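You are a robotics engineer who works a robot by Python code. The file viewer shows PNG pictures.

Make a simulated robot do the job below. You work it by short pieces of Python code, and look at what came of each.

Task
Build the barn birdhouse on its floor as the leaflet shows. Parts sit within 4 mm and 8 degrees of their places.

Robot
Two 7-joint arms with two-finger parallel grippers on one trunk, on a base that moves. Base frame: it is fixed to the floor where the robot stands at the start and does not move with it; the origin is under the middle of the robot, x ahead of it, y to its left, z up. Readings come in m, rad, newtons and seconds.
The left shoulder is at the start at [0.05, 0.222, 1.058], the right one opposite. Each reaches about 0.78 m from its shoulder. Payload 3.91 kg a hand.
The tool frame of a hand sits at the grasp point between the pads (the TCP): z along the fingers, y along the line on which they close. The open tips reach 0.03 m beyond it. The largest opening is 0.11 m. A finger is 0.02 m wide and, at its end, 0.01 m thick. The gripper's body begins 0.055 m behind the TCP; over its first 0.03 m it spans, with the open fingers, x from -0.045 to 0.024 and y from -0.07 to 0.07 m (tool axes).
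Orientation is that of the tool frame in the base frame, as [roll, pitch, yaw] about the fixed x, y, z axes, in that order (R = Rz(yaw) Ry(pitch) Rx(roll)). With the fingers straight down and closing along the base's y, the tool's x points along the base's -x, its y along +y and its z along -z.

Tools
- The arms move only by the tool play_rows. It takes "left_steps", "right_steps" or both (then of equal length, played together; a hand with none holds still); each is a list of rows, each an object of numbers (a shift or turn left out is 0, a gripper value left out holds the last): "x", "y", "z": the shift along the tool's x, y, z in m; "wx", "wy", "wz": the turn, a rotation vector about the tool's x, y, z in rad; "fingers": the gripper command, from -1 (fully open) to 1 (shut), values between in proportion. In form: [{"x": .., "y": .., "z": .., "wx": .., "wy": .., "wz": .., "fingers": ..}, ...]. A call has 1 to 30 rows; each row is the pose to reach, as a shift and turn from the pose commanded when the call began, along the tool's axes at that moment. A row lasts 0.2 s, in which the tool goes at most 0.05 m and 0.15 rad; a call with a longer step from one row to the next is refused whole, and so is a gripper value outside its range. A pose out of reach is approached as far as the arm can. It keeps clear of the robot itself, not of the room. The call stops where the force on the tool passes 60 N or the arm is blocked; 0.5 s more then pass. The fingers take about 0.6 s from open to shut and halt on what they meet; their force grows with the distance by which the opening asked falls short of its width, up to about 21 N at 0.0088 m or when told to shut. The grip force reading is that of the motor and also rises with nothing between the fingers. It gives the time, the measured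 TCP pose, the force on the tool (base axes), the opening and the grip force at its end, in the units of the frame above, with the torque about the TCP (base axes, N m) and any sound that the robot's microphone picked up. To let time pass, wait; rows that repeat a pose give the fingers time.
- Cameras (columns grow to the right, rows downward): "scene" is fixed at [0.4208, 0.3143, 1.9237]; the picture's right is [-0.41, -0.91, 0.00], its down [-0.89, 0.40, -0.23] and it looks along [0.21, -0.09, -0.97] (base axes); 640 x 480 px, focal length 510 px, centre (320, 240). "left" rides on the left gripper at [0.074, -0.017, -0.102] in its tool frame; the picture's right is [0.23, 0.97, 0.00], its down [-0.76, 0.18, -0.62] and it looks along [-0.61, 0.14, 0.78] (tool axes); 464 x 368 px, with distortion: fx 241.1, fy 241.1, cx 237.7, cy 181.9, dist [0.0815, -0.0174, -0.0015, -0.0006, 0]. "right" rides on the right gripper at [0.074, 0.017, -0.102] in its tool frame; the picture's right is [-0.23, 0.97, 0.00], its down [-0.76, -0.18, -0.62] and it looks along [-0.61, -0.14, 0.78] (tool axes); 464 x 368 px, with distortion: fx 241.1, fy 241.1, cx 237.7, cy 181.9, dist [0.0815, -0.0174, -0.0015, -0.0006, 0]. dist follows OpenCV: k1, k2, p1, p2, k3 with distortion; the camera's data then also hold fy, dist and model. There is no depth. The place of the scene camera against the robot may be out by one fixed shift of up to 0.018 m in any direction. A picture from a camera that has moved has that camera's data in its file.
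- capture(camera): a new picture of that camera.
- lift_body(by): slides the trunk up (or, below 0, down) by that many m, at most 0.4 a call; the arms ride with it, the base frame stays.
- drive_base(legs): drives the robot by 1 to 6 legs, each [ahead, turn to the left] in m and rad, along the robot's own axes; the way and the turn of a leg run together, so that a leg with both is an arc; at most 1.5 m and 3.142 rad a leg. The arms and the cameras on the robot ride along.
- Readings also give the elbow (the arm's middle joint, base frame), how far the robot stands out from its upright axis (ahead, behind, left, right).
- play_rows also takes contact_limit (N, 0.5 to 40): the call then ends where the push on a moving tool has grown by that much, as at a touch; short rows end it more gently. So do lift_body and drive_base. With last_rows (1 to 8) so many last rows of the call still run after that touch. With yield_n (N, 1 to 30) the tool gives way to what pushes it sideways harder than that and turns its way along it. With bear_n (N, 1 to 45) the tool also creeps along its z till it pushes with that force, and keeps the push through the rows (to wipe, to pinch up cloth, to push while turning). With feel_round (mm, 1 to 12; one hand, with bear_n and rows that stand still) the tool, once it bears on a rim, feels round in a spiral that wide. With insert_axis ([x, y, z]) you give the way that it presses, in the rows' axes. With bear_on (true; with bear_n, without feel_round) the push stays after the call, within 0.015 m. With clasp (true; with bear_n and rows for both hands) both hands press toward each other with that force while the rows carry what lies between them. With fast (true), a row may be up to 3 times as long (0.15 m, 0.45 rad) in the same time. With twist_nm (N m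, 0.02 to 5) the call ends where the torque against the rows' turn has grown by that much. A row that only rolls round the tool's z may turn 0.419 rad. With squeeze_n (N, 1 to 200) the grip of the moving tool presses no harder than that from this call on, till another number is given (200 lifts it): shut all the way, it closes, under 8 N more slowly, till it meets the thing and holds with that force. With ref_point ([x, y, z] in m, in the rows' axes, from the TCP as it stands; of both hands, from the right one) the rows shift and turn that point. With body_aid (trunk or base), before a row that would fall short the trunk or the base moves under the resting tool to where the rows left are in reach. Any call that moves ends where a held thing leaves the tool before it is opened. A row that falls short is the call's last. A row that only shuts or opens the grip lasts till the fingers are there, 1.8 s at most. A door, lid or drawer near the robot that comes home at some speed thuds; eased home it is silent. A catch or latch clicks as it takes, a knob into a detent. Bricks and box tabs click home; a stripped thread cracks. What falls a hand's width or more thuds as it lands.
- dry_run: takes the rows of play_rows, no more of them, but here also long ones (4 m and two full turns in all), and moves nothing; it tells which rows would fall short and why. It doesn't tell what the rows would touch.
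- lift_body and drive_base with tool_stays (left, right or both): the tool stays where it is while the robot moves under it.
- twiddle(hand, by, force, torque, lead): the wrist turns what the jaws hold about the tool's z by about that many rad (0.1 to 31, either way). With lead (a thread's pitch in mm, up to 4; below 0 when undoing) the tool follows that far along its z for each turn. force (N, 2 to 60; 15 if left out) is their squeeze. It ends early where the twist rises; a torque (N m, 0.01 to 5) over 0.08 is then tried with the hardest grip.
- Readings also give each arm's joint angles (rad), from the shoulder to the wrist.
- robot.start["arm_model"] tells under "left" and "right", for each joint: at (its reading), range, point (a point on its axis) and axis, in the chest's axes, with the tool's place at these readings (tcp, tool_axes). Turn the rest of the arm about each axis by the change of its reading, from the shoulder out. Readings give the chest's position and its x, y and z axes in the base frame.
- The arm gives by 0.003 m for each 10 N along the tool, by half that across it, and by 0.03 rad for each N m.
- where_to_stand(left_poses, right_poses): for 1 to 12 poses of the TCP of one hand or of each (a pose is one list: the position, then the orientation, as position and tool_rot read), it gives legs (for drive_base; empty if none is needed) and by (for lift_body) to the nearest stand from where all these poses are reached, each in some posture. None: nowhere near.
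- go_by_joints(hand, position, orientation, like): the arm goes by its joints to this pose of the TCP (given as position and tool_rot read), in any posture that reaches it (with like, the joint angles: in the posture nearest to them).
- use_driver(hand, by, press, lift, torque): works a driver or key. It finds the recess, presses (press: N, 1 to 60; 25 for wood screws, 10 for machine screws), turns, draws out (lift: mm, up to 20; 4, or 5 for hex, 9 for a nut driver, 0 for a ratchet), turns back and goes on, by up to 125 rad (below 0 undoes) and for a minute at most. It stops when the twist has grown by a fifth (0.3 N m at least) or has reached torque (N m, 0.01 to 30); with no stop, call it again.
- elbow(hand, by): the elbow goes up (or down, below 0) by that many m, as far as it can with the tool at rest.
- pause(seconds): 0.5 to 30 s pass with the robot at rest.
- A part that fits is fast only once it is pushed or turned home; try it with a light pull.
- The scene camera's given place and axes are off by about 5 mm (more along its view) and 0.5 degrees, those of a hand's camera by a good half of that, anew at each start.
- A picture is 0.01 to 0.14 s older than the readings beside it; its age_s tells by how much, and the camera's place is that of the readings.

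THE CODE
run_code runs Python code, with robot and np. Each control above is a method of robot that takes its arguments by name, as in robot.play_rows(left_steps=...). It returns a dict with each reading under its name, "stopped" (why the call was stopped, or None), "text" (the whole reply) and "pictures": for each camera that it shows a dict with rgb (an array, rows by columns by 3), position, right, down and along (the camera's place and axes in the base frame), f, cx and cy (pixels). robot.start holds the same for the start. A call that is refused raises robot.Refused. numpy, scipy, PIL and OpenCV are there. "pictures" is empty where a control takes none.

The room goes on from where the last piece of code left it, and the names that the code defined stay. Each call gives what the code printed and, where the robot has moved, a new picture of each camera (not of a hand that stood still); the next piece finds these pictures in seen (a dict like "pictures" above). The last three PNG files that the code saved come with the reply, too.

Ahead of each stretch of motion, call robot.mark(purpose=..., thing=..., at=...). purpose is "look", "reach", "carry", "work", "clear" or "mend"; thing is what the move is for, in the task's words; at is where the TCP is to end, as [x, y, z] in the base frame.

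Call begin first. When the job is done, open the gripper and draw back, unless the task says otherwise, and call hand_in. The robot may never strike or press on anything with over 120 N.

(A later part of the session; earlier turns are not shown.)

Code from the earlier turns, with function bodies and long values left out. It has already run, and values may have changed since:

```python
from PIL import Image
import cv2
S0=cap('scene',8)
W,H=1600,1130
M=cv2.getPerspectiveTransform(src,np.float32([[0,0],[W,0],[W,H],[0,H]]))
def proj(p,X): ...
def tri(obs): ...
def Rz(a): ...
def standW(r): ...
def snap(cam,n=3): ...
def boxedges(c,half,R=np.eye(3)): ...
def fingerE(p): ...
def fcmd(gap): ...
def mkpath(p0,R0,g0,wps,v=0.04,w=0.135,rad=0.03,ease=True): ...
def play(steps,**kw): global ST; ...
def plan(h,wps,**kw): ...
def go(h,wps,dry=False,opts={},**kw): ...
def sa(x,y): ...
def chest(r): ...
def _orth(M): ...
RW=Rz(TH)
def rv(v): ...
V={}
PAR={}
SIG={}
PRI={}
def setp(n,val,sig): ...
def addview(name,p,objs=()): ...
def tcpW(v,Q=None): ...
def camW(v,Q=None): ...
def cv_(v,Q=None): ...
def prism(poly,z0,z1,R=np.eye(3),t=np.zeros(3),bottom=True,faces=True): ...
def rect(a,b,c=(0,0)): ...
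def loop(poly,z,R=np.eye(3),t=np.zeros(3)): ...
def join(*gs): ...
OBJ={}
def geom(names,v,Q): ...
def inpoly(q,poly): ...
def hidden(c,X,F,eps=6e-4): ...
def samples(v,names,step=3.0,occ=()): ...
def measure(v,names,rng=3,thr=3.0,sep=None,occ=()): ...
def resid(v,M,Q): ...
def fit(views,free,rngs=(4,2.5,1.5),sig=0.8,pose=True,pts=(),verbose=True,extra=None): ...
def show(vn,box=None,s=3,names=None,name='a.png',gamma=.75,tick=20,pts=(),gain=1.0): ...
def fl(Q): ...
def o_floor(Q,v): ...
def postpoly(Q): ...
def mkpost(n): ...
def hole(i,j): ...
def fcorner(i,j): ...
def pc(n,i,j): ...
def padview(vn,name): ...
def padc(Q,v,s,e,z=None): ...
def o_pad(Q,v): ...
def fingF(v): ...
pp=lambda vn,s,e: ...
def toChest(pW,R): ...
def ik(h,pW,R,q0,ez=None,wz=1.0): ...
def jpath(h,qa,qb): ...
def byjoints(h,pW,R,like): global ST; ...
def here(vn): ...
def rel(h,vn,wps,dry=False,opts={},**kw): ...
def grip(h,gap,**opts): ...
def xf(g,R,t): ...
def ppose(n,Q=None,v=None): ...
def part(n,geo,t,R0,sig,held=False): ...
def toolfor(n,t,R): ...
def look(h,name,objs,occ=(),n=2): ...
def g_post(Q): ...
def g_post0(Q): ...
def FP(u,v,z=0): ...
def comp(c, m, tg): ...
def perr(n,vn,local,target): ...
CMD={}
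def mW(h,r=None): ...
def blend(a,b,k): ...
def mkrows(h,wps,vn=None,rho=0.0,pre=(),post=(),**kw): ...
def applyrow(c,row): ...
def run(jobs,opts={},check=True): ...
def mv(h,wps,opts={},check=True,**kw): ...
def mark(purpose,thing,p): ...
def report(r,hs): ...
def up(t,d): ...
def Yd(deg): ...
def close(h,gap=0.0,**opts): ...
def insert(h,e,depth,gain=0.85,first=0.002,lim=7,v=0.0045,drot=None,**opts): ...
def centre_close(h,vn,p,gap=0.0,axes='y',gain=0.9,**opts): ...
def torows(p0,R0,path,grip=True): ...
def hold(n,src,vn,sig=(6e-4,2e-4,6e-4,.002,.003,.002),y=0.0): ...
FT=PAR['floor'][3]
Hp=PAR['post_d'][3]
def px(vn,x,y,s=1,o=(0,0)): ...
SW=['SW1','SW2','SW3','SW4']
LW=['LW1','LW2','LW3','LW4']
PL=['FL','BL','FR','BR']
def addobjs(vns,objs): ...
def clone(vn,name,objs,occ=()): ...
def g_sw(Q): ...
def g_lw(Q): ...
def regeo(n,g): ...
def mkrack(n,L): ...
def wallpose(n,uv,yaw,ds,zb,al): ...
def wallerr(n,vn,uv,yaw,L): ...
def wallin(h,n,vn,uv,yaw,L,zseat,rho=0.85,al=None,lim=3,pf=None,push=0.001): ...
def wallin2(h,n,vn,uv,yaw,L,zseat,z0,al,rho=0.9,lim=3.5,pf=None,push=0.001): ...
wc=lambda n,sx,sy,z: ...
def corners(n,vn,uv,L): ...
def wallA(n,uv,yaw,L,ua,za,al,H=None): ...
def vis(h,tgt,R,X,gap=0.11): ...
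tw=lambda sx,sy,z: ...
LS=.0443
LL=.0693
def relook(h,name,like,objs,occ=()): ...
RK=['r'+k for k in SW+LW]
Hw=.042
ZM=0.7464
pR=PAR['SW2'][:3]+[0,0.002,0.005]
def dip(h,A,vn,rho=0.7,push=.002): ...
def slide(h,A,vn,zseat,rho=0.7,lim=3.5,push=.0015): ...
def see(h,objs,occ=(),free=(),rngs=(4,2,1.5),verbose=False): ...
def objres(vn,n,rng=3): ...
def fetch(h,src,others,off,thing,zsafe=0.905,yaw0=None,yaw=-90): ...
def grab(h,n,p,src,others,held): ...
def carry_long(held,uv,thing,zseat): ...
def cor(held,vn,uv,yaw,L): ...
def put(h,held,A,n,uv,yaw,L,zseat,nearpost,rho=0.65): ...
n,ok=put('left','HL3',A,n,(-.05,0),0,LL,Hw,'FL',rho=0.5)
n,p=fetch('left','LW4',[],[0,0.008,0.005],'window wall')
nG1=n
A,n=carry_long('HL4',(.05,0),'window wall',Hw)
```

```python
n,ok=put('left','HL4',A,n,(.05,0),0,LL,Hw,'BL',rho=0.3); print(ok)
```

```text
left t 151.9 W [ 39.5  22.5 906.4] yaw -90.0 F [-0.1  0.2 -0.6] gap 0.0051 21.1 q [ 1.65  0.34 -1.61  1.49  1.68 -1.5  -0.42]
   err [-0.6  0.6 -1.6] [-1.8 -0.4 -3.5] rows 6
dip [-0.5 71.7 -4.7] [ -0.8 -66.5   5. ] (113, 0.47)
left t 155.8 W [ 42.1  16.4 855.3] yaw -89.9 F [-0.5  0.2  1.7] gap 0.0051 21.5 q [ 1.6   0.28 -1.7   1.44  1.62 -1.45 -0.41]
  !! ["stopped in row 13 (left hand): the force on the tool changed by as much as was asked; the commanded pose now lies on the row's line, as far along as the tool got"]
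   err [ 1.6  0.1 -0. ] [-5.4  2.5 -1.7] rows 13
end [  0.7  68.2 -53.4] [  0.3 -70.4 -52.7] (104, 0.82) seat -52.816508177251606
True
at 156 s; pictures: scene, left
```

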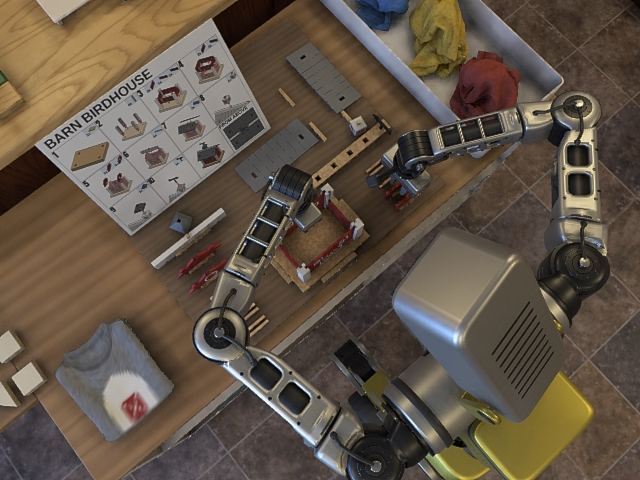

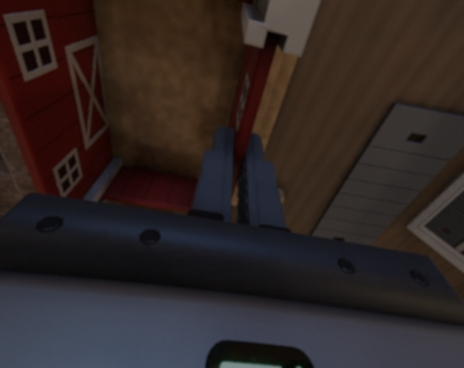

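```python
S3=snap('scene',12)
avg=np.mean(S0['raw'],0)*.4+S3['rgb']*.6
o=cv2.warpPerspective(avg.astype(np.float32),M,(W,H),flags=cv2.INTER_CUBIC)
def pan(x0,y0,x1,y1,s=2.2):
    c=cv2.resize(o[y0:y1,x0:x1],None,fx=s,fy=s,interpolation=cv2.INTER_CUBIC); return np.clip(255*(np.clip(c/175,0,1))**.6,0,255).astype(np.uint8)
row1=np.concatenate([pan(100,500,340,760),pan(490,500,730,760),pan(870,500,1110,760)],1)
row2=np.concatenate([pan(490,850,730,1110),pan(870,800,1110,1060),pan(1250,830,1490,1090)],1)
Image.fromarray(np.concatenate([row1,row2],0)).save('a.png')
```

```text
at 156 s; pictures: a.png
```

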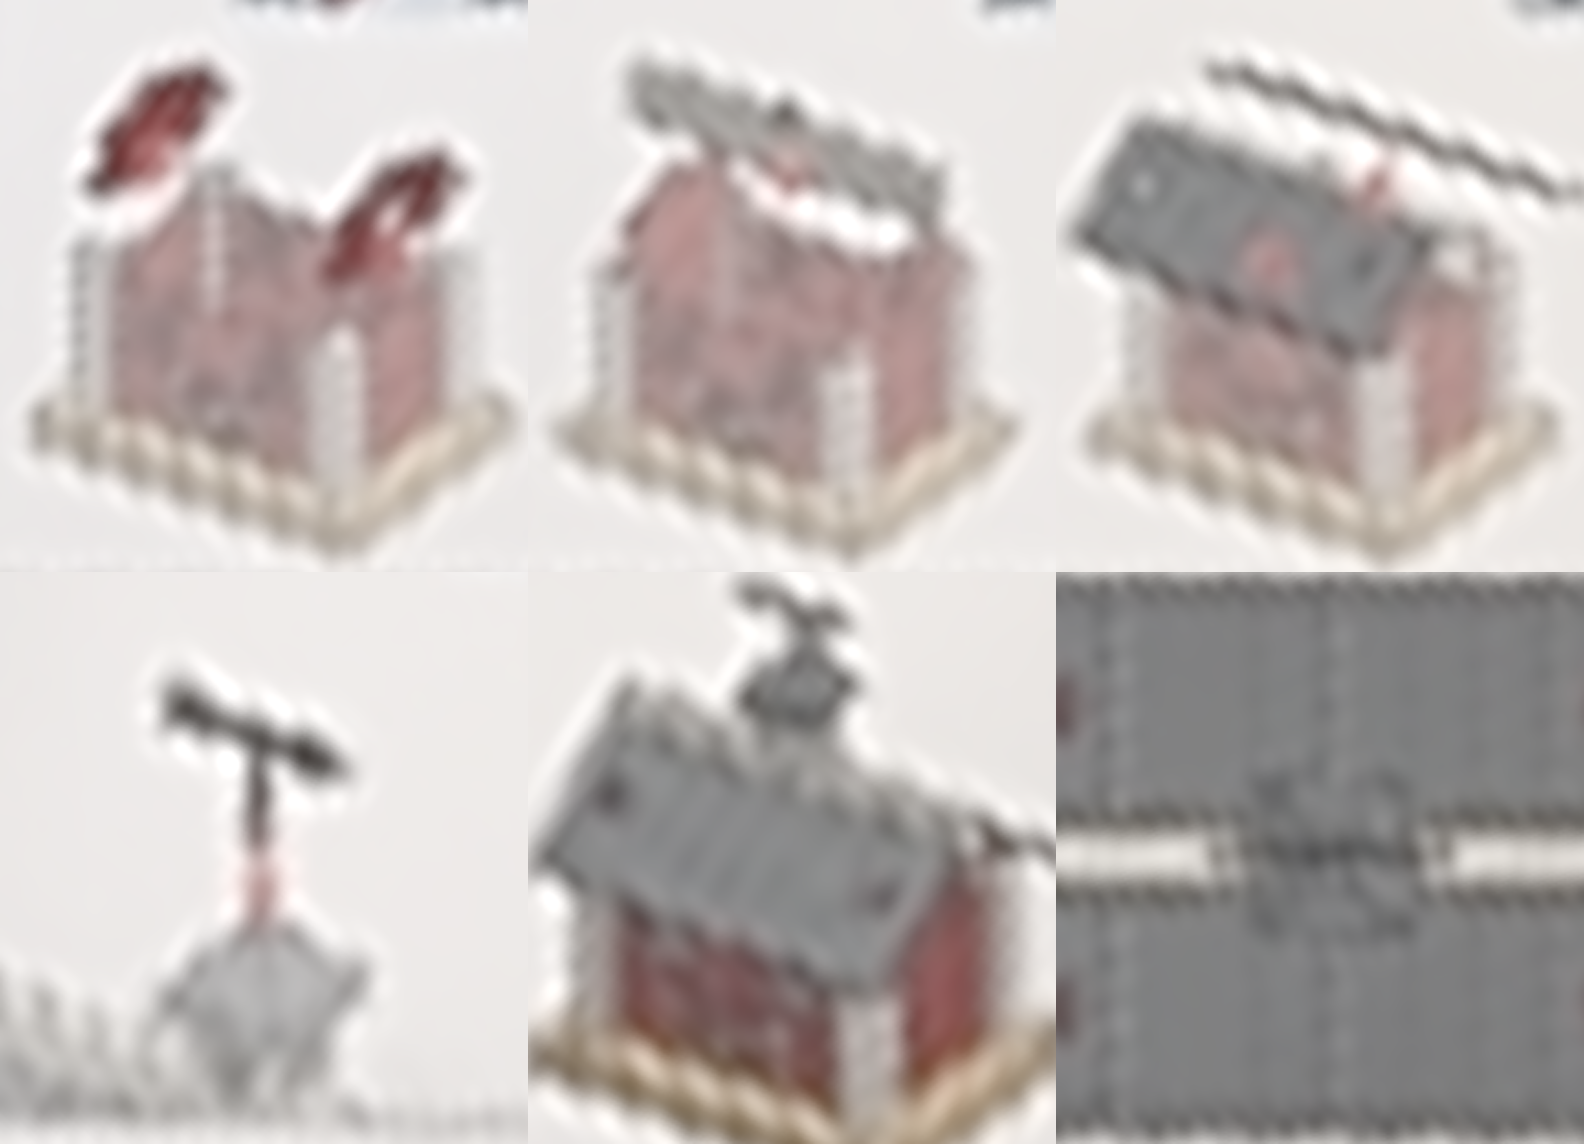

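```python
# left wing tip, front face
print('G1',tri([px('R27',1362,298,3),px(nG1,473,253,4,(230,0))]))
print('G2',tri([px('R27',1320,405,3),px(nG1,801,331,4,(230,0))]))
def rectify(vn,o,ex,ey,hw,h0,h1,res=0.0002,gamma=.55,grid=0.01,name=None,polys=()):
    "picture on the plane through o with right ex, up ey"
    cam=cv_(V[vn]); Wd=int(2*hw/res); Ht=int((h1-h0)/res); jj,ii=np.meshgrid(np.arange(Wd),np.arange(Ht))
    X=np.array(o)+((jj+.5)*res-hw)[...,None]*np.array(ex)+(h1-(ii+.5)*res)[...,None]*np.array(ey)
    q=proj(cam,X.reshape(-1,3)).astype(np.float32).reshape(Ht,Wd,2)
    c=cv2.remap(cam['rgb'],q[...,0],q[...,1],cv2.INTER_CUBIC); c=(255*(c/255.)**gamma).astype(np.uint8)
    for a in np.arange(-30,31)*grid:
        for b in np.arange(-30,31)*grid:
            if abs(a)<hw and h0<b<h1: cv2.circle(c,(int((a+hw)/res),int((h1-b)/res)),1,(0,255,255),-1)
        if abs(a)<hw: cv2.putText(c,'%d'%round(a*1000),(int((a+hw)/res)-10,12),0,.38,(0,255,255),1)
        if h0<a<h1: cv2.putText(c,'%d'%round(a*1000),(2,int((h1-a)/res)+4),0,.38,(0,255,255),1)
    for P_ in polys:
        P_=np.array(P_); cv2.polylines(c,[np.round(np.c_[(P_[:,0]+hw)/res,(h1-P_[:,1])/res]*16).astype(np.int32)],True,(0,255,0),1,cv2.LINE_AA,4)
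    if name: Image.fromarray(c).save(name)
    return c
```

```text
G1 (array([0.0768, 0.3055, 0.7606]), [array([ 0. , -0.1]), array([0.2, 0.1])])
G2 (array([0.1221, 0.3057, 0.7603]), [array([-0. , -0.2]), array([0.6, 0.2])])
at 156 s; pictures: none, as the robot has not moved
```

```python
ey=[0,0,1]; ex=[0,-1,0]
a=rectify('R27',[0.0765,0.2435,ZM],ex,ey,0.075,-0.005,0.065,0.00022)
b=rectify('R27',[0.1215,0.2435,ZM],ex,ey,0.075,-0.005,0.065,0.00022)
c=rectify('L3',[0.1215,0.2435,ZM],ex,ey,0.075,-0.005,0.065,0.00022)
d=rectify(nG1,[0.1215,0.2435,ZM],ex,ey,0.075,-0.005,0.065,0.00022)
Image.fromarray(np.concatenate([np.concatenate([a,b],1),np.concatenate([c,d],1)],0)).save('a.png')
show('R27',(280,85,464,210),7,names=[],name='b.png',gamma=.6,tick=10);
```

```text
at 156 s; pictures: a.png, b.png
```

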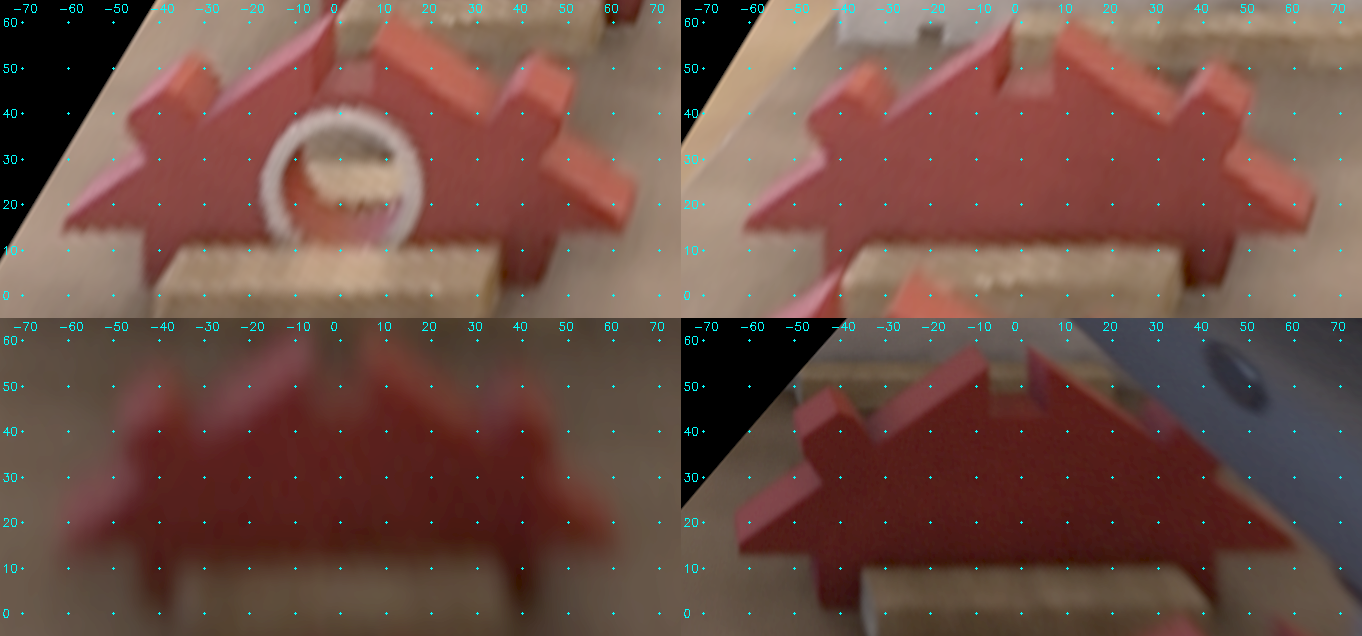

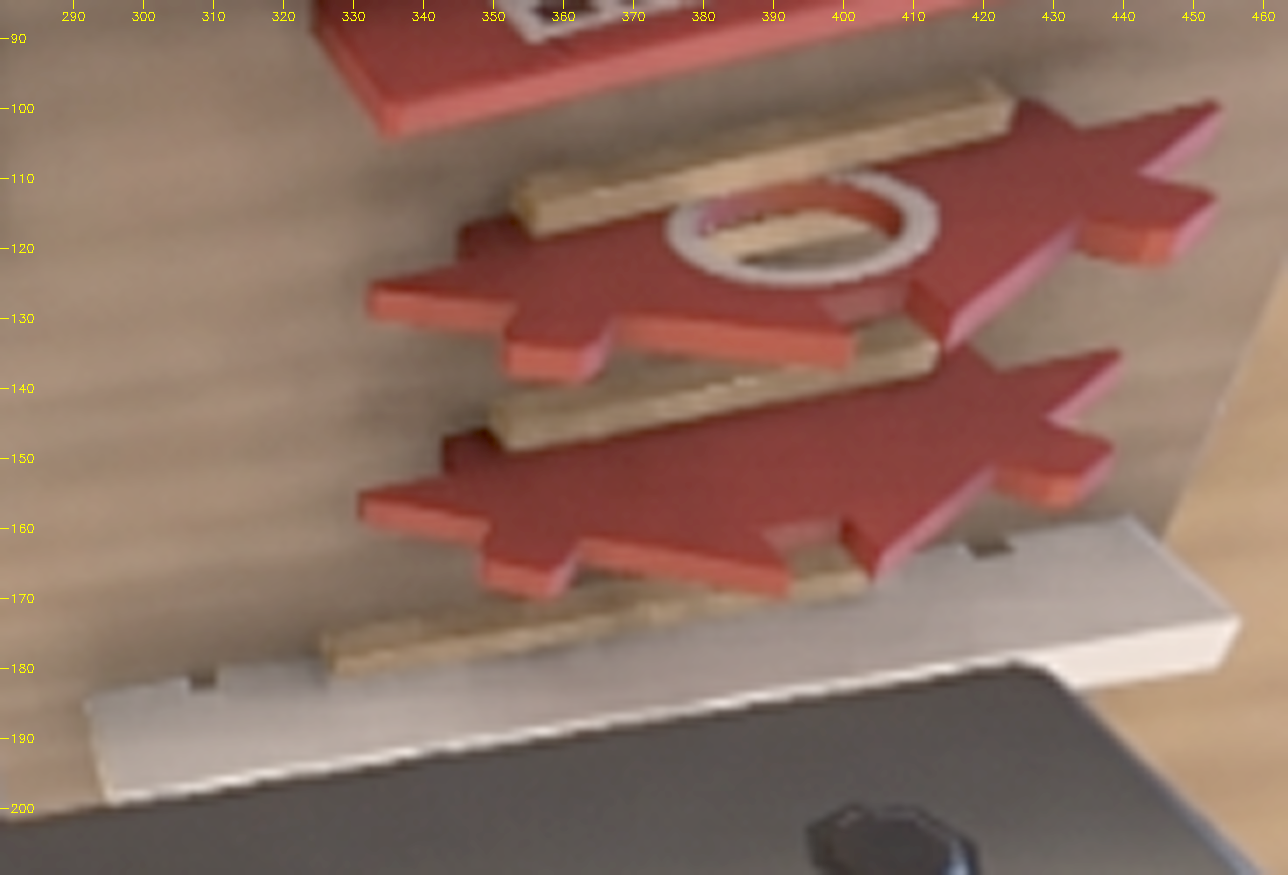

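```python
part('WB2',g_lw,FP(.05,0,2*Hw),Rz(FT),[.001,.001,.001,.01,.03,.01]); BUILT=['floor','WL1','WR1','WF1','WB1','WF2','WB2']+PL
# tongue half, tongue height, wing tip, slope, notch half, notch bottom, tab centre along slope from tip, tab half base, tab half top, tab height
setp('gab',[.0443,.012,.062,np.radians(35),.0075,.041,.0285,.007,.0055,.0115],[.0003,.002,.002,.02,.001,.002,.002,.001,.001,.002])
def gabpoly(Q):
    a,h,w,al,nb,nz,tc,tb,tt,thh=Q['gab']; e=np.array([-np.cos(al),np.sin(al)]); n_=np.array([np.sin(al),np.cos(al)]); T=np.array([w,h])
    half=[[a,0],[a,h],T,T+e*(tc-tb),T+e*(tc-tt)+n_*thh,T+e*(tc+tt)+n_*thh,T+e*(tc+tb),[nb,h+(w-nb)*np.tan(al)],[nb,nz]]
    half=np.array(half,float); return np.concatenate([half,half[::-1]*[-1,1]])
YZX=np.array([[0,0,1],[1,0,0],[0,1,0.]])
def g_gab(Q): return prism(gabpoly(Q),-.0025,.0025,YZX)
part('G1',g_gab,[.0792,.2435,.7482],Rz(FT),[.002,.002,.002,.003,.02,.01]); part('G2',g_gab,[.1244,.2435,.7482],Rz(FT),[.002,.002,.002,.003,.02,.01])
for g in('G1','G2'):
    OBJ['r'+g]=(lambda g:lambda Q,v:join(*[prism(rect(.0035,.036,(s*.0065,0)),-.002,.0095,Rz(FT),Q[g][:3]) for s in(-1,1)]))(g)
RK=RK+['rG1','rG2']
gv=[clone(n_,n_+'g',['G1','G2'],RK+['LW4']) for n_ in ['R27','R28','R29','R30',nG1]]
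fit(gv,['gab','G1','G2'],rngs=(3,2,1.5),pose=False)
c=CMD['left']; pG=PAR['G1'][:3]+[0,0.019,0.046]; mark('reach','gable with hole',pG)
mv('left',[(np.array([c[0][0],c[0][1],0.91]),Yd(-90)),(np.array([pG[0],pG[1],0.91]),Yd(-90)),(pG,Yd(-90))],pre=[(None,None,0.024)],rad=0.03,v=[0.035,0.045,0.03])
nG=see('left',['G1','G2'],RK); print((here(nG)[0]-pG)*1000)
show(nG,(200,0,464,240),4,gamma=.6);
```

```text
{'R27g': (219, 0.24), 'R28g': (226, 0.24), 'R29g': (172, 0.3), 'R30g': (127, 0.32), 'L111g': (310, 0.33)}
  gab [ 44.9  12.7  65.3 625.5   6.4  43.7  34.7   7.8   6.7  11.1] +- [0.1 0.2 0.2 2.8 0.1 0.3 0.2 0.1 0.1 0.1]
  G1 [ 79.7 243.  746.6  -0.1 -10.1   1.5] +- [0.1 0.1 0.3 2.1 2.7 1.4]
  G2 [125.7 243.4 745.2  -2.  -11.5   3.2] +- [0.2 0.1 0.3 1.9 3.9 1.6]
left t 159.1 W [ 80.2 261.6 792.2] yaw -90.1 F [ 0.1 -0.   0.3] gap 0.0243 0.1 q [ 1.47  0.79 -1.72  1.39  1.54 -1.34 -0.96]
   err [ 0.5 -0.4 -0.4] [-1.  -1.6 -2.9] rows 13
[0.1395 1.0637 1.0203]
at 159 s; pictures: scene, left, a.png
```

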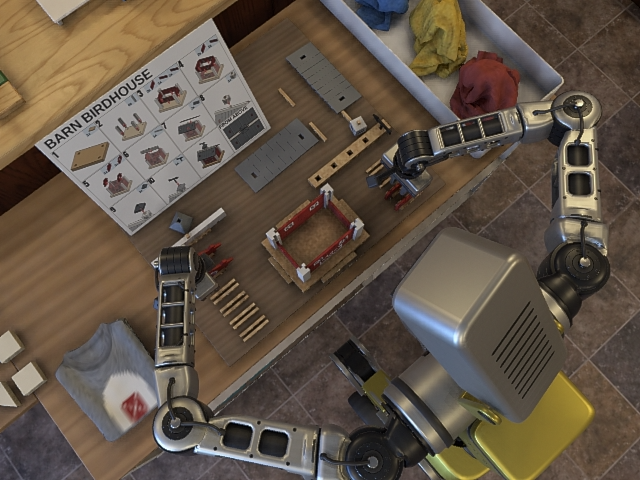

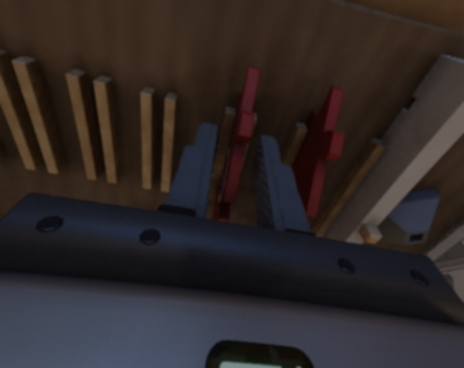

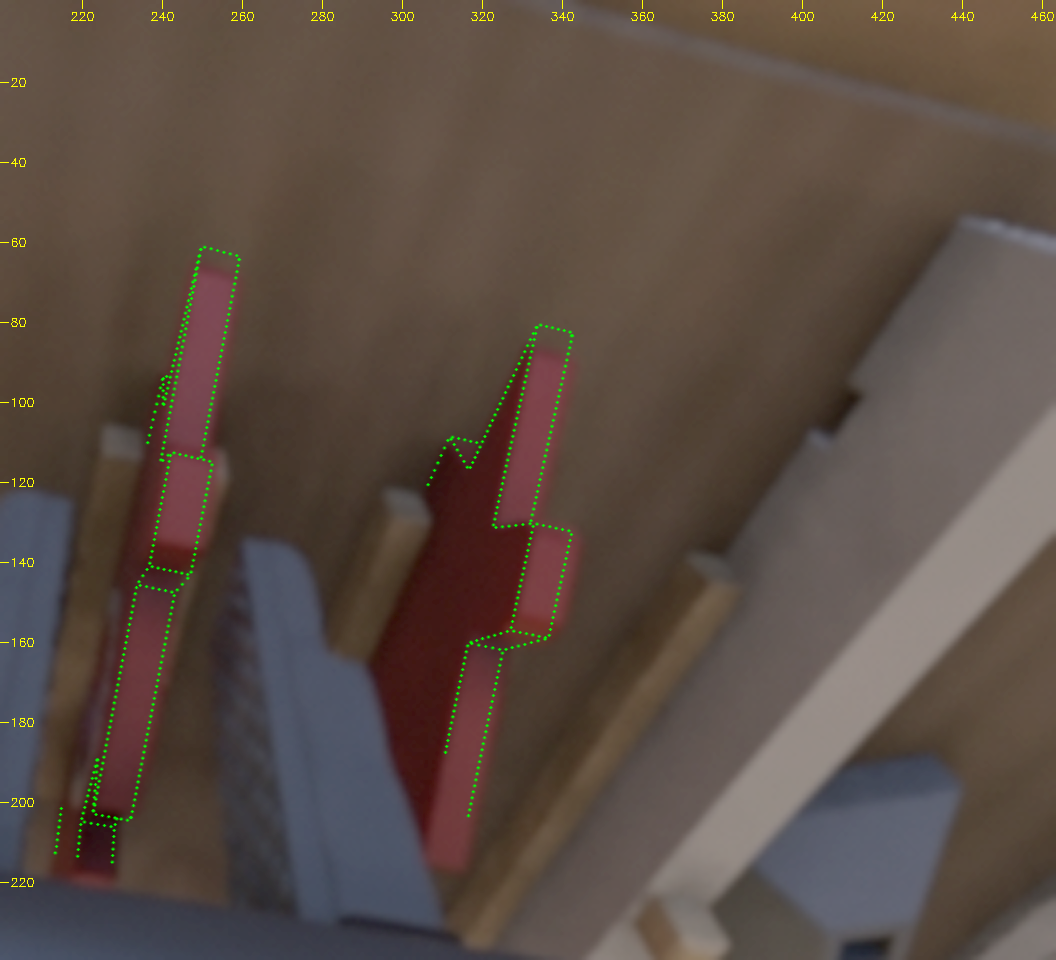

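```python
def carry_short(held,uv,thing,zseat):
    A=lambda ua,za,al:wallA(held,uv,90,LS,ua,za,al)
    t,R=A(.0015,.006,6); c=CMD['right'][0]; mark('carry',thing,A(0,-Hp+zseat,0)[0])
    mv('right',[(up(c,0.05),Yd(-90)),(np.array([c[0],c[1]+0.035,t[2]+0.022]),Yd(-60 if uv[1]<0 else -70)),(up(t,0.022),R),(t,R)],rad=0.03,v=[0.03,0.04,0.045,0.01])
    n=see('right',BUILT+[held]); print(cor(held,n,uv,90,LS),objres(n,held),objres(n,'floor')); return A,n
n=see('right',SW[:2],RK); mark('reach','short wall',pR)
grab('right',n,pR,'SW2',['SW1'],'HW3')
A,n=carry_short('HW3',(0,.075),'short wall',Hw)
fit([n],['WF2','WB2','WR1','FL','FR','BR'],rngs=(2,1.5)); print(cor('HW3',n,(0,.075),90,LS))
show(n,(0,0,300,220),4);
```

```text
right t 159.7 W [ -39.9 -223.3  795.3] yaw -90.0 F [-1.5  0.2  2.9] gap 0.0049 21.2 q [ 1.4   0.92 -1.67  1.97 -1.76  1.4  -0.51]
   err [-1.2  1.1  1.7] [-2.   1.6 -0.9] rows 1
HW3 [-2.8  0.1  5.5  0.9  1.9 -0.2] (74, 0.31)
right t 163.3 W [-16.   84.3 919. ] yaw -0.1 F [-0.3 -0.  -0.2] gap 0.0049 20.9 q [ 1.65 -0.06 -1.54  1.39 -1.6   1.6  -1.69]
   err [0.5 0.8 0.3] [-5.5  0.4 -3. ] rows 17
[array([ 0.5939, 42.8508,  5.8499]), array([  0.8464, -45.2651,  15.0955])] (92, 0.61) (103, 0.37)
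{'R119': (1158, 0.27)}
  WF2 [-58.8   9.1 849.8   6.   25.2  -8.1] +- [0.2 0.8 0.8 8.6 3.2 2.6]
  WB2 [ 40.7   8.7 850.6   0.1  14.6   0.3] +- [0.6 1.  0.8 7.9 7.1 6.8]
  WR1 [ -9.8 -66.4 808.  -23.6   0.   -0.2] +- [1.  0.6 0.8 7.6 8.3 6.9]
  FL [-59.3  83.5 860.8   0.4   0.8  14.9] +- [0.1 0.1 0.3 1.8 3.7 5.3]
  FR [-61.  -66.8 861.2  -0.2   7.9  -6.5] +- [ 0.2  0.4  0.3  3.2  3.2 11.7]
  BR [ 41.  -67.2 861.7   4.7  -0.5  -1.9] +- [0.3 0.3 0.3 3.6 3.1 8.3]
  v_R119 [ 0.2 -0.4  0.5  0.3  0.3  0.1] +- [0.2 0.1 0.2 0.8 0.9 0.7]
[array([ 0.6599, 42.0455,  6.6524]), array([  0.492 , -46.0871,  15.7401])]
at 163 s; pictures: scene, right, a.png
```

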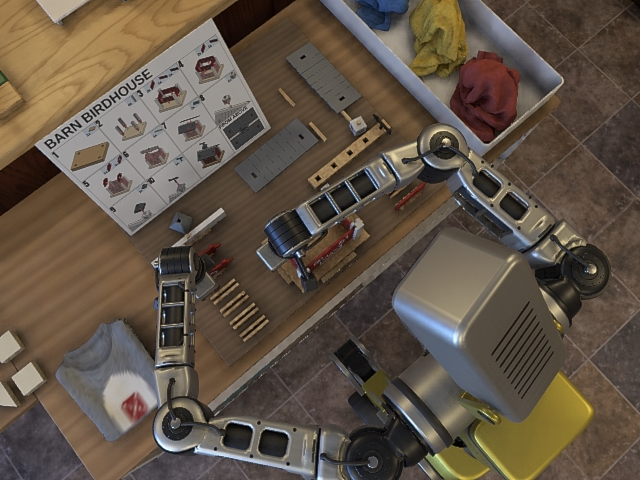

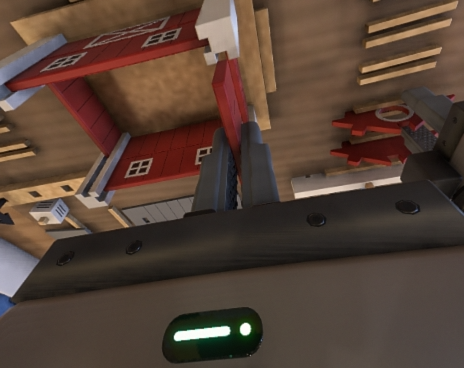

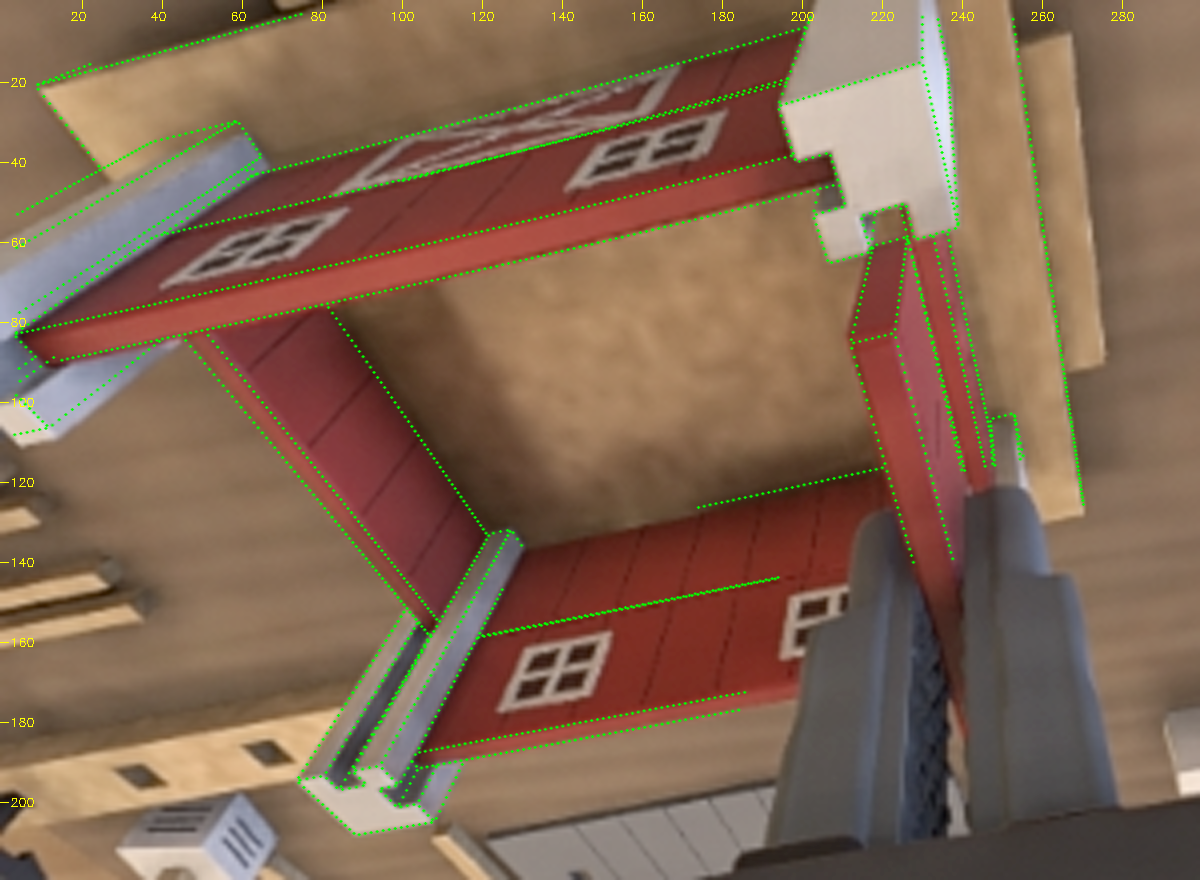

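```python
PAR['FR']=PRI['FR']+[.0015,0,0,0,0,0]
fit([n],['WF2','FL','FR','BR'],rngs=(3,2,1.5)); print(cor('HW3',n,(0,.075),90,LS))
n,ok=put('right','HW3',A,n,(0,.075),90,LS,Hw,'FL',rho=0.5); print(ok)
```

```text
{'R119': (1240, 0.22)}
  WF2 [-58.5   9.1 849.5   2.   39.4   1.6] +- [0.2 0.8 0.7 8.5 2.8 2.5]
  FL [-59.4  83.5 860.8   0.3   0.6  15.8] +- [0.2 0.1 0.3 1.8 3.8 5.2]
  FR [-59.3 -66.7 861.3   0.5  -0.2   5.8] +- [0.2 0.3 0.3 2.9 1.7 4.9]
  BR [ 41.  -67.2 861.7   4.6  -0.8  -3.4] +- [0.3 0.3 0.3 3.6 3.1 8.5]
  v_R119 [-0.  -0.4  0.6  0.3 -0.3  0.5] +- [0.2 0.1 0.1 0.8 0.9 0.7]
[array([ 0.6639, 42.2087,  6.6984]), array([  0.5355, -45.9183,  15.8401])]
right t 164.7 W [-16.6  82.1 915.1] yaw -0.1 F [-0.3 -0.6 -0.3] gap 0.0049 21.0 q [ 1.64 -0.05 -1.54  1.41 -1.61  1.6  -1.69]
  !! ["stopped in row 5 (right hand): the force on the tool changed by as much as was asked; the commanded pose now lies on the row's line, as far along as the tool got"]
   err [ 0.3 -1.  -0.1] [-8.   1.1 -4. ] rows 7
dip [-1.3 43.4  1.1] [ -1.4 -44.8  10.2] (92, 0.78)
CHECK
False
at 165 s; pictures: scene, right
```

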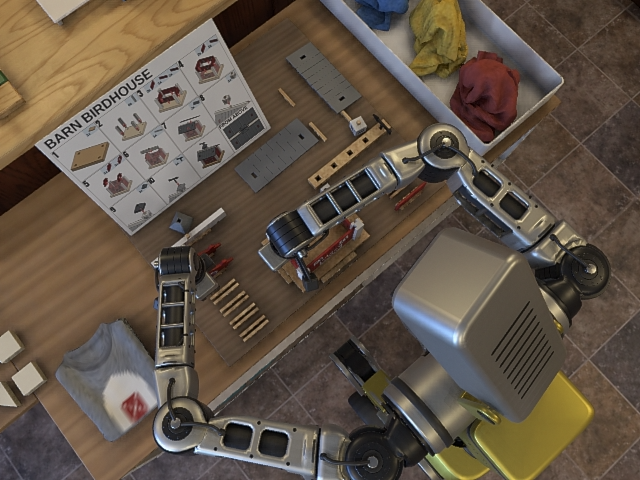

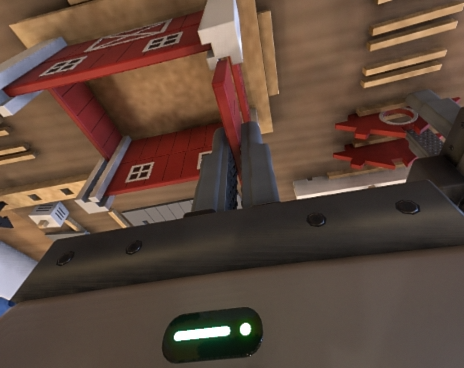

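```python
hw3=PAR['HW3'].copy(); SIG['HW3'][:]=[.001,.0002,.001,.002,.05,.002]
V[n]['objs']+=['FL']; V[n]['occ']=[]
fit([n],['HW3','FL'],rngs=(3,2,1.5)); print(cor('HW3',n,(0,.075),90,LS))
a=show(n,(195,20,255,130),7,name=None,tick=10); b=show('R119',(195,20,255,130),7,name=None,tick=10,names=[])
Image.fromarray(np.concatenate([a,b],1)).save('a.png')
```

```text
{'R120': (1196, 0.21)}
  HW3 [-2.2 -0.2  5.3 -0.1  5.2 -0.4] +- [0.2 0.1 0.8 2.  8.3 1.9]
  FL [-59.3  83.3 860.8   1.9   1.3  10.5] +- [0.1 0.1 0.3 1.7 3.5 5.1]
  v_R120 [-0.1  0.3 -1.   0.2 -0.5  0.5] +- [0.1 0.1 0.1 0.7 0.5 0.5]
[array([-1.4581, 44.1194,  1.3879]), array([ -1.5716, -44.0384,  10.2281])]
at 165 s; pictures: a.png
```

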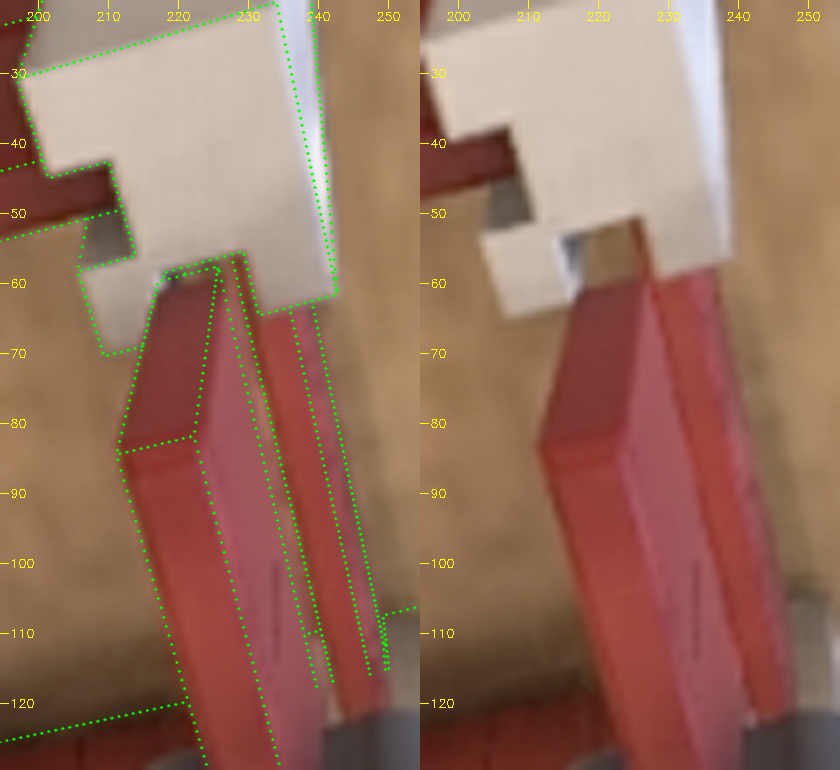

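```python
PAR['HW3']=hw3.copy()
_mkrows=mkrows
def mkrows(h,wps,vn=None,rho=0.0,across=None,**kw):
    "across=(unit vector, seen error along it): command only a damped correction that way"
    if across is None: return _mkrows(h,wps,vn=vn,rho=rho,**kw)
    d,e=across; s=0 if abs(e)<0.0006 else -np.sign(e)*max(0.00025,abs(e)-0.0011)
    st=blend(CMD[h],here(vn),rho); p=st[0]+d*((wps[0][0]@d-s)-st[0]@d)
    keep=CMD[h]; CMD[h]=(p,st[1])
    try: return _mkrows(h,wps,**kw)
    finally: CMD[h]=keep
def dip(h,A,vn,rho=0.5,push=.0016,across=None,z0=.003,zd=.004):
    return mv(h,[A(.0015,z0,6),A(.0015,-zd,6),A(-push,-zd-.0005,6)],vn=vn,rho=rho,across=across,rad=0,v=[.002,.003,.0015],ease=False,opts=dict(contact_limit=3))
def slide(h,A,vn,zseat,rho=0.5,lim=3.5,push=.0015,across=None):
    w=[A(-push,-.006,4.5),A(-push,-.011,1),A(0,-.02,0),A(0,-Hp+zseat+.007,0),A(0,-Hp+zseat-.004,0)]
    return mv(h,w,vn=vn,rho=rho,across=across,rad=0,v=[.002,.003,.004,.012,.003],w=.015,ease=False,opts=dict(contact_limit=lim))
def put(h,held,A,n,uv,yaw,L,zseat,nearpost,farpost):
    d=Rz(FT+np.radians(yaw))[:,0]; off=lambda k:(PAR[k][:3]-PRI[k][:3])@d
    a,b=cor(held,n,uv,yaw,L)
    r=dip(h,A,n,across=(d,a[0]/1000-off(nearpost)))
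    n=see(h,[o for o in BUILT if o!=nearpost]+[held],[nearpost],rngs=(3,1.5)); a,b=cor(held,n,uv,yaw,L); res=objres(n,held); print('dip',a.round(1),b.round(1),res)
    e=b[0]/1000-off(farpost)*.5
    if r['stopped'] or abs(e)>.0016 or not(0.8<b[1]+L*1000<4.3) or not(-7.5<a[2]<-2) or b[2]<2 or res[1]>0.9:
        print('CHECK'); return n,False
    r=slide(h,A,n,zseat,across=(d,e))
    n=see(h,BUILT+[held],rngs=(3,1.5)); a,b=cor(held,n,uv,yaw,L); print('end',a.round(1),b.round(1),objres(n,held),'seat',-Hp*1000+zseat*1000)
    return n,abs(a[2]+Hp*1000-zseat*1000)<2.5
n,ok=put('right','HW3',A,n,(0,.075),90,LS,Hw,'FL','BL'); print(ok)
```

```text
right t 166.2 W [-18.2  83.9 907.2] yaw -0.1 F [ 0.8 -0.3  1. ] gap 0.0049 20.9 q [ 1.63 -0.06 -1.56  1.41 -1.62  1.58 -1.68]
   err [ 1.3  0.5 -1.7] [-9.   1.5 -4.5] rows 6
dip [-0.1 43.6 -5.8] [ -0.2 -44.6   3.3] (89, 0.59)
CHECK
False
at 166 s; pictures: scene, right
```

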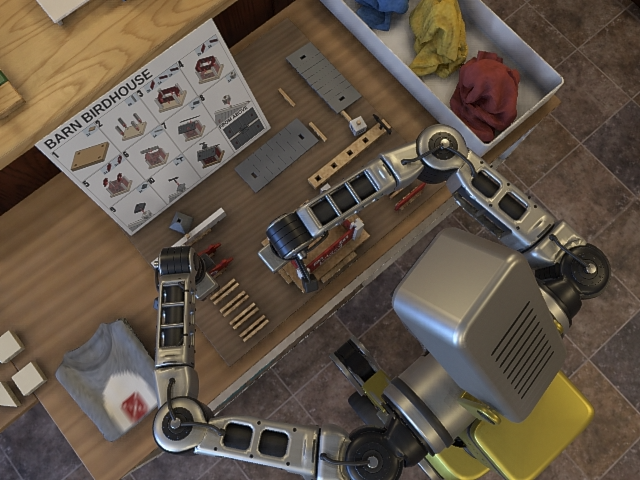

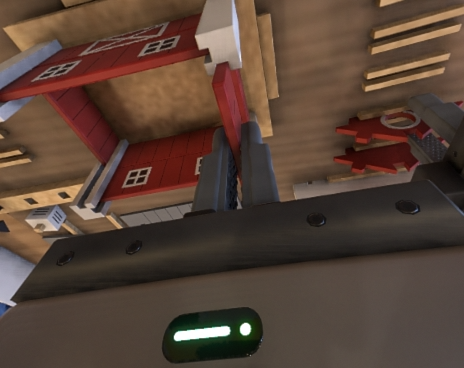

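```python
V[n]['objs']+=['FL']; V[n]['occ']=[]
fit([n],['FL','WF2'],rngs=(3,1.5)); print(cor('HW3',n,(0,.075),90,LS))
def nudge(h,d,lim=3,v=.001):
    c=CMD[h]; return mv(h,[(c[0]+np.array(d),RW@c[1])],v=v,ease=False,opts=dict(contact_limit=lim))
nudge('right',[-0.0018,0,0.0003])
n=see('right',BUILT+['HW3'],free=['FL','WF2'],rngs=(3,2,1.5),verbose=True); print(cor('HW3',n,(0,.075),90,LS),objres(n,'HW3'))
show(n,(195,20,255,130),7,tick=10);
```

```text
{'R121': (1200, 0.25)}
  FL [-59.3  83.4 860.7   0.2   0.8  12.1] +- [0.1 0.1 0.3 1.7 3.1 4.9]
  WF2 [-58.4   8.9 849.6   0.6  43.4   2.2] +- [0.2 0.8 0.8 8.  3.2 2.4]
  v_R121 [ 0.8 -0.8  0.3 -0.   0.1  0.5] +- [0.1 0.1 0.1 0.8 0.7 0.6]
[array([-0.1512, 43.5284, -5.7567]), array([ -0.2378, -44.6019,   3.354 ])]
right t 166.9 W [-19.5  85.  908.4] yaw -0.1 F [-0.2  0.4 -0.2] gap 0.0049 20.6 q [ 1.63 -0.05 -1.56  1.41 -1.62  1.58 -1.68]
   err [ 1.9  1.6 -0.8] [-9.   1.5 -4.5] rows 2
{'R122': (1232, 0.25)}
  FL [-60.1  83.5 860.6   0.5  -5.    9.2] +- [0.1 0.1 0.3 1.7 3.1 4.8]
  WF2 [-59.1   8.9 849.4  -0.1  31.6   2. ] +- [0.2 0.8 0.8 8.2 2.8 2.5]
  v_R122 [ 0.5 -1.  -1.   0.5  0.7  0.2] +- [0.1 0.1 0.1 0.8 0.7 0.6]
[array([ 0.0228, 44.4245, -5.8493]), array([ -0.1145, -43.7004,   3.3129])] (89, 0.6)
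at 167 s; pictures: scene, a.png
```

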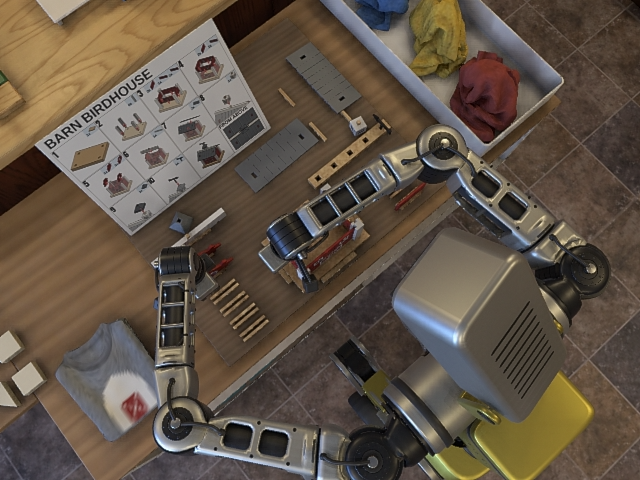

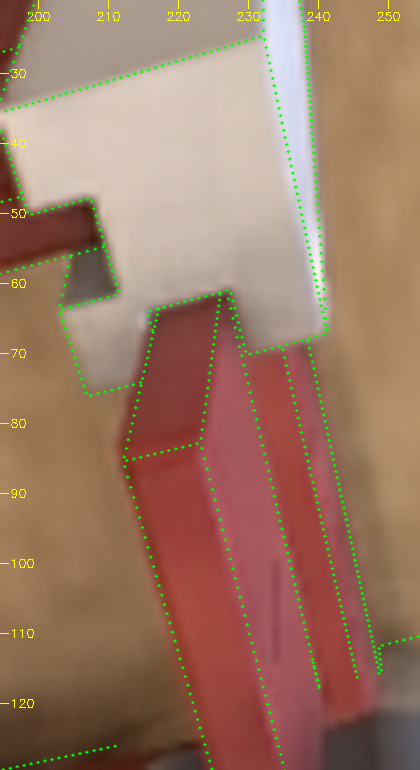

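```python
d=Rz(FT+np.pi/2)[:,0]
slide('right',A,n,Hw,rho=1.0,push=.0016,across=(d,0.0))
n=see('right',BUILT+['HW3'],rngs=(3,1.5)); print(cor('HW3',n,(0,.075),90,LS),objres(n,'HW3'))
show(n,(150,20,300,200),4);
```

```text
right t 171.1 W [-14.2  83.7 856.6] yaw 0.2 F [-0.6 -0.5  1.6] gap 0.0049 21.3 q [ 1.52 -0.06 -1.59  1.32 -1.61  1.53 -1.76]
  !! ["stopped in row 15 (right hand): the force on the tool changed by as much as was asked; the commanded pose now lies on the row's line, as far along as the tool got"]
   err [ 1.8 -0.2  0. ] [ 0.1 -2.1 -0.9] rows 15
[array([  0.1721,  45.3877, -51.994 ]), array([  0.4318, -43.2118, -51.8465])] (39, 0.64)
at 171 s; pictures: scene, right, a.png
```

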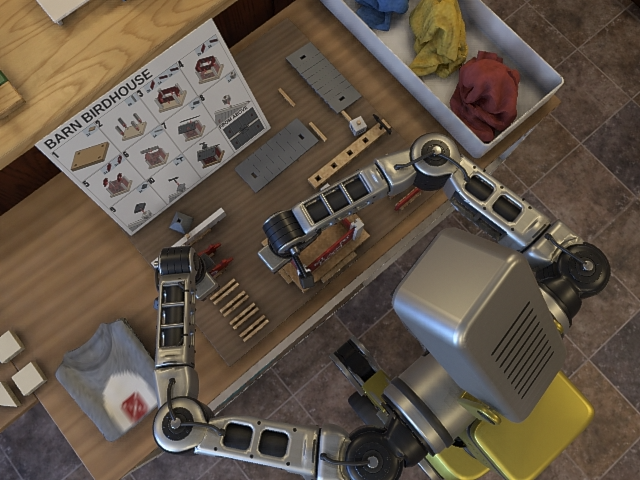

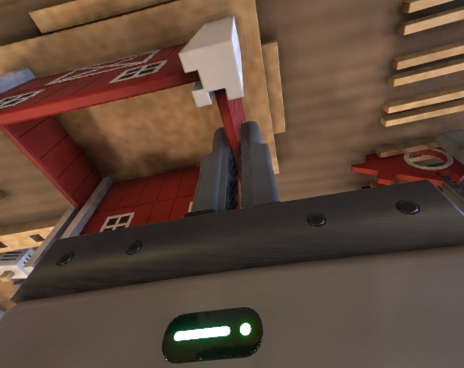

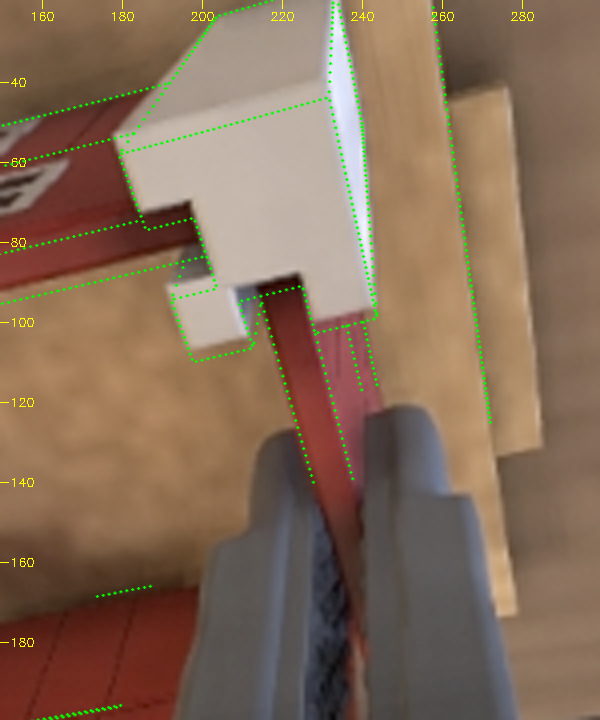

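```python
part('WL2',g_sw,FP(0,.075,2*Hw),Rz(FT+np.pi/2),[.001,.001,.001,.03,.01,.01]); BUILT=BUILT+['WL2']
n,p=fetch('right','SW1',[],[0,0.002,0.0065],'short wall',yaw0=0)
grab('right',n,p,'SW1',[],'HW4')
A,n=carry_short('HW4',(0,-.075),'short wall',Hw)
fit([n],['WF2','WB2','WL2','FR','BL','BR'],rngs=(3,2,1.5)); print(cor('HW4',n,(0,-.075),90,LS))
show(n,(170,0,464,220),4);
```

```text
right t 175.2 W [ -74.3 -223.9  795.5] yaw -90.1 F [ 0.9  0.5 -0.3] gap 0.0239 0.1 q [ 1.35  0.99 -1.64  2.11 -1.8   1.42 -0.44]
   err [0.2 0.3 0.4] [ 1.   1.6 -2.9] rows 17
at part [ 0.6 -0.1  0.2] (211, 0.32)
right t 175.8 W [ -75.3 -224.7  795.4] yaw -90.1 F [-1.9  0.7  1. ] gap 0.0051 21.1 q [ 1.35  0.99 -1.64  2.11 -1.8   1.42 -0.44]
   err [-0.8 -0.6  0.3] [ 1.   3.6 -2.9] rows 1
HW4 [-1.9  0.1  5.6  0.  -1.2  0.5] (76, 0.54)
right t 179.4 W [-14.1 -67.2 917.5] yaw 0.0 F [ 0.   0.4 -0.4] gap 0.0051 20.9 q [ 1.61  0.44 -1.49  1.81 -1.61  1.64 -1.78]
   err [ 1.4 -0.7 -1.4] [-0.6  0.3 -1.1] rows 17
[array([-0.9771, 40.4758,  5.1742]), array([ -0.3512, -47.6639,  14.1718])] (93, 0.74) (15, 0.52)
{'R126': (765, 0.18)}
  WF2 [-61.4   8.6 849.3   0.7  33.3   9.7] +- [0.3 1.  0.9 9.7 6.  4. ]
  WB2 [ 40.    8.1 849.3  -2.7 -16.9   0.3] +- [0.6 0.6 0.7 7.5 8.2 6.3]
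  WL2 [-10.   83.5 850.1 -37.2  -0.3   1.8] +- [1.  0.6 0.8 5.9 8.7 7.2]
  FR [-60.7 -66.5 860.8   2.1   0.5   0.9] +- [0.2 0.2 0.3 5.1 4.9 5.9]
  BL [ 39.   83.7 861.   -1.7   0.8   9.1] +- [0.3 0.3 0.3 2.6 2.7 7.8]
  BR [ 39.8 -66.4 861.   -0.9   2.4  -3.7] +- [ 0.5  0.4  0.4  4.8  5.  18.2]
  v_R126 [-1.2 -0.5 -0.7 -0.5  1.   0.1] +- [0.2 0.2 0.2 0.9 0.9 0.9]
[array([-0.9785, 41.8987,  4.6752]), array([ -0.9118, -46.2361,  13.7418])]
at 179 s; pictures: scene, right, a.png
```

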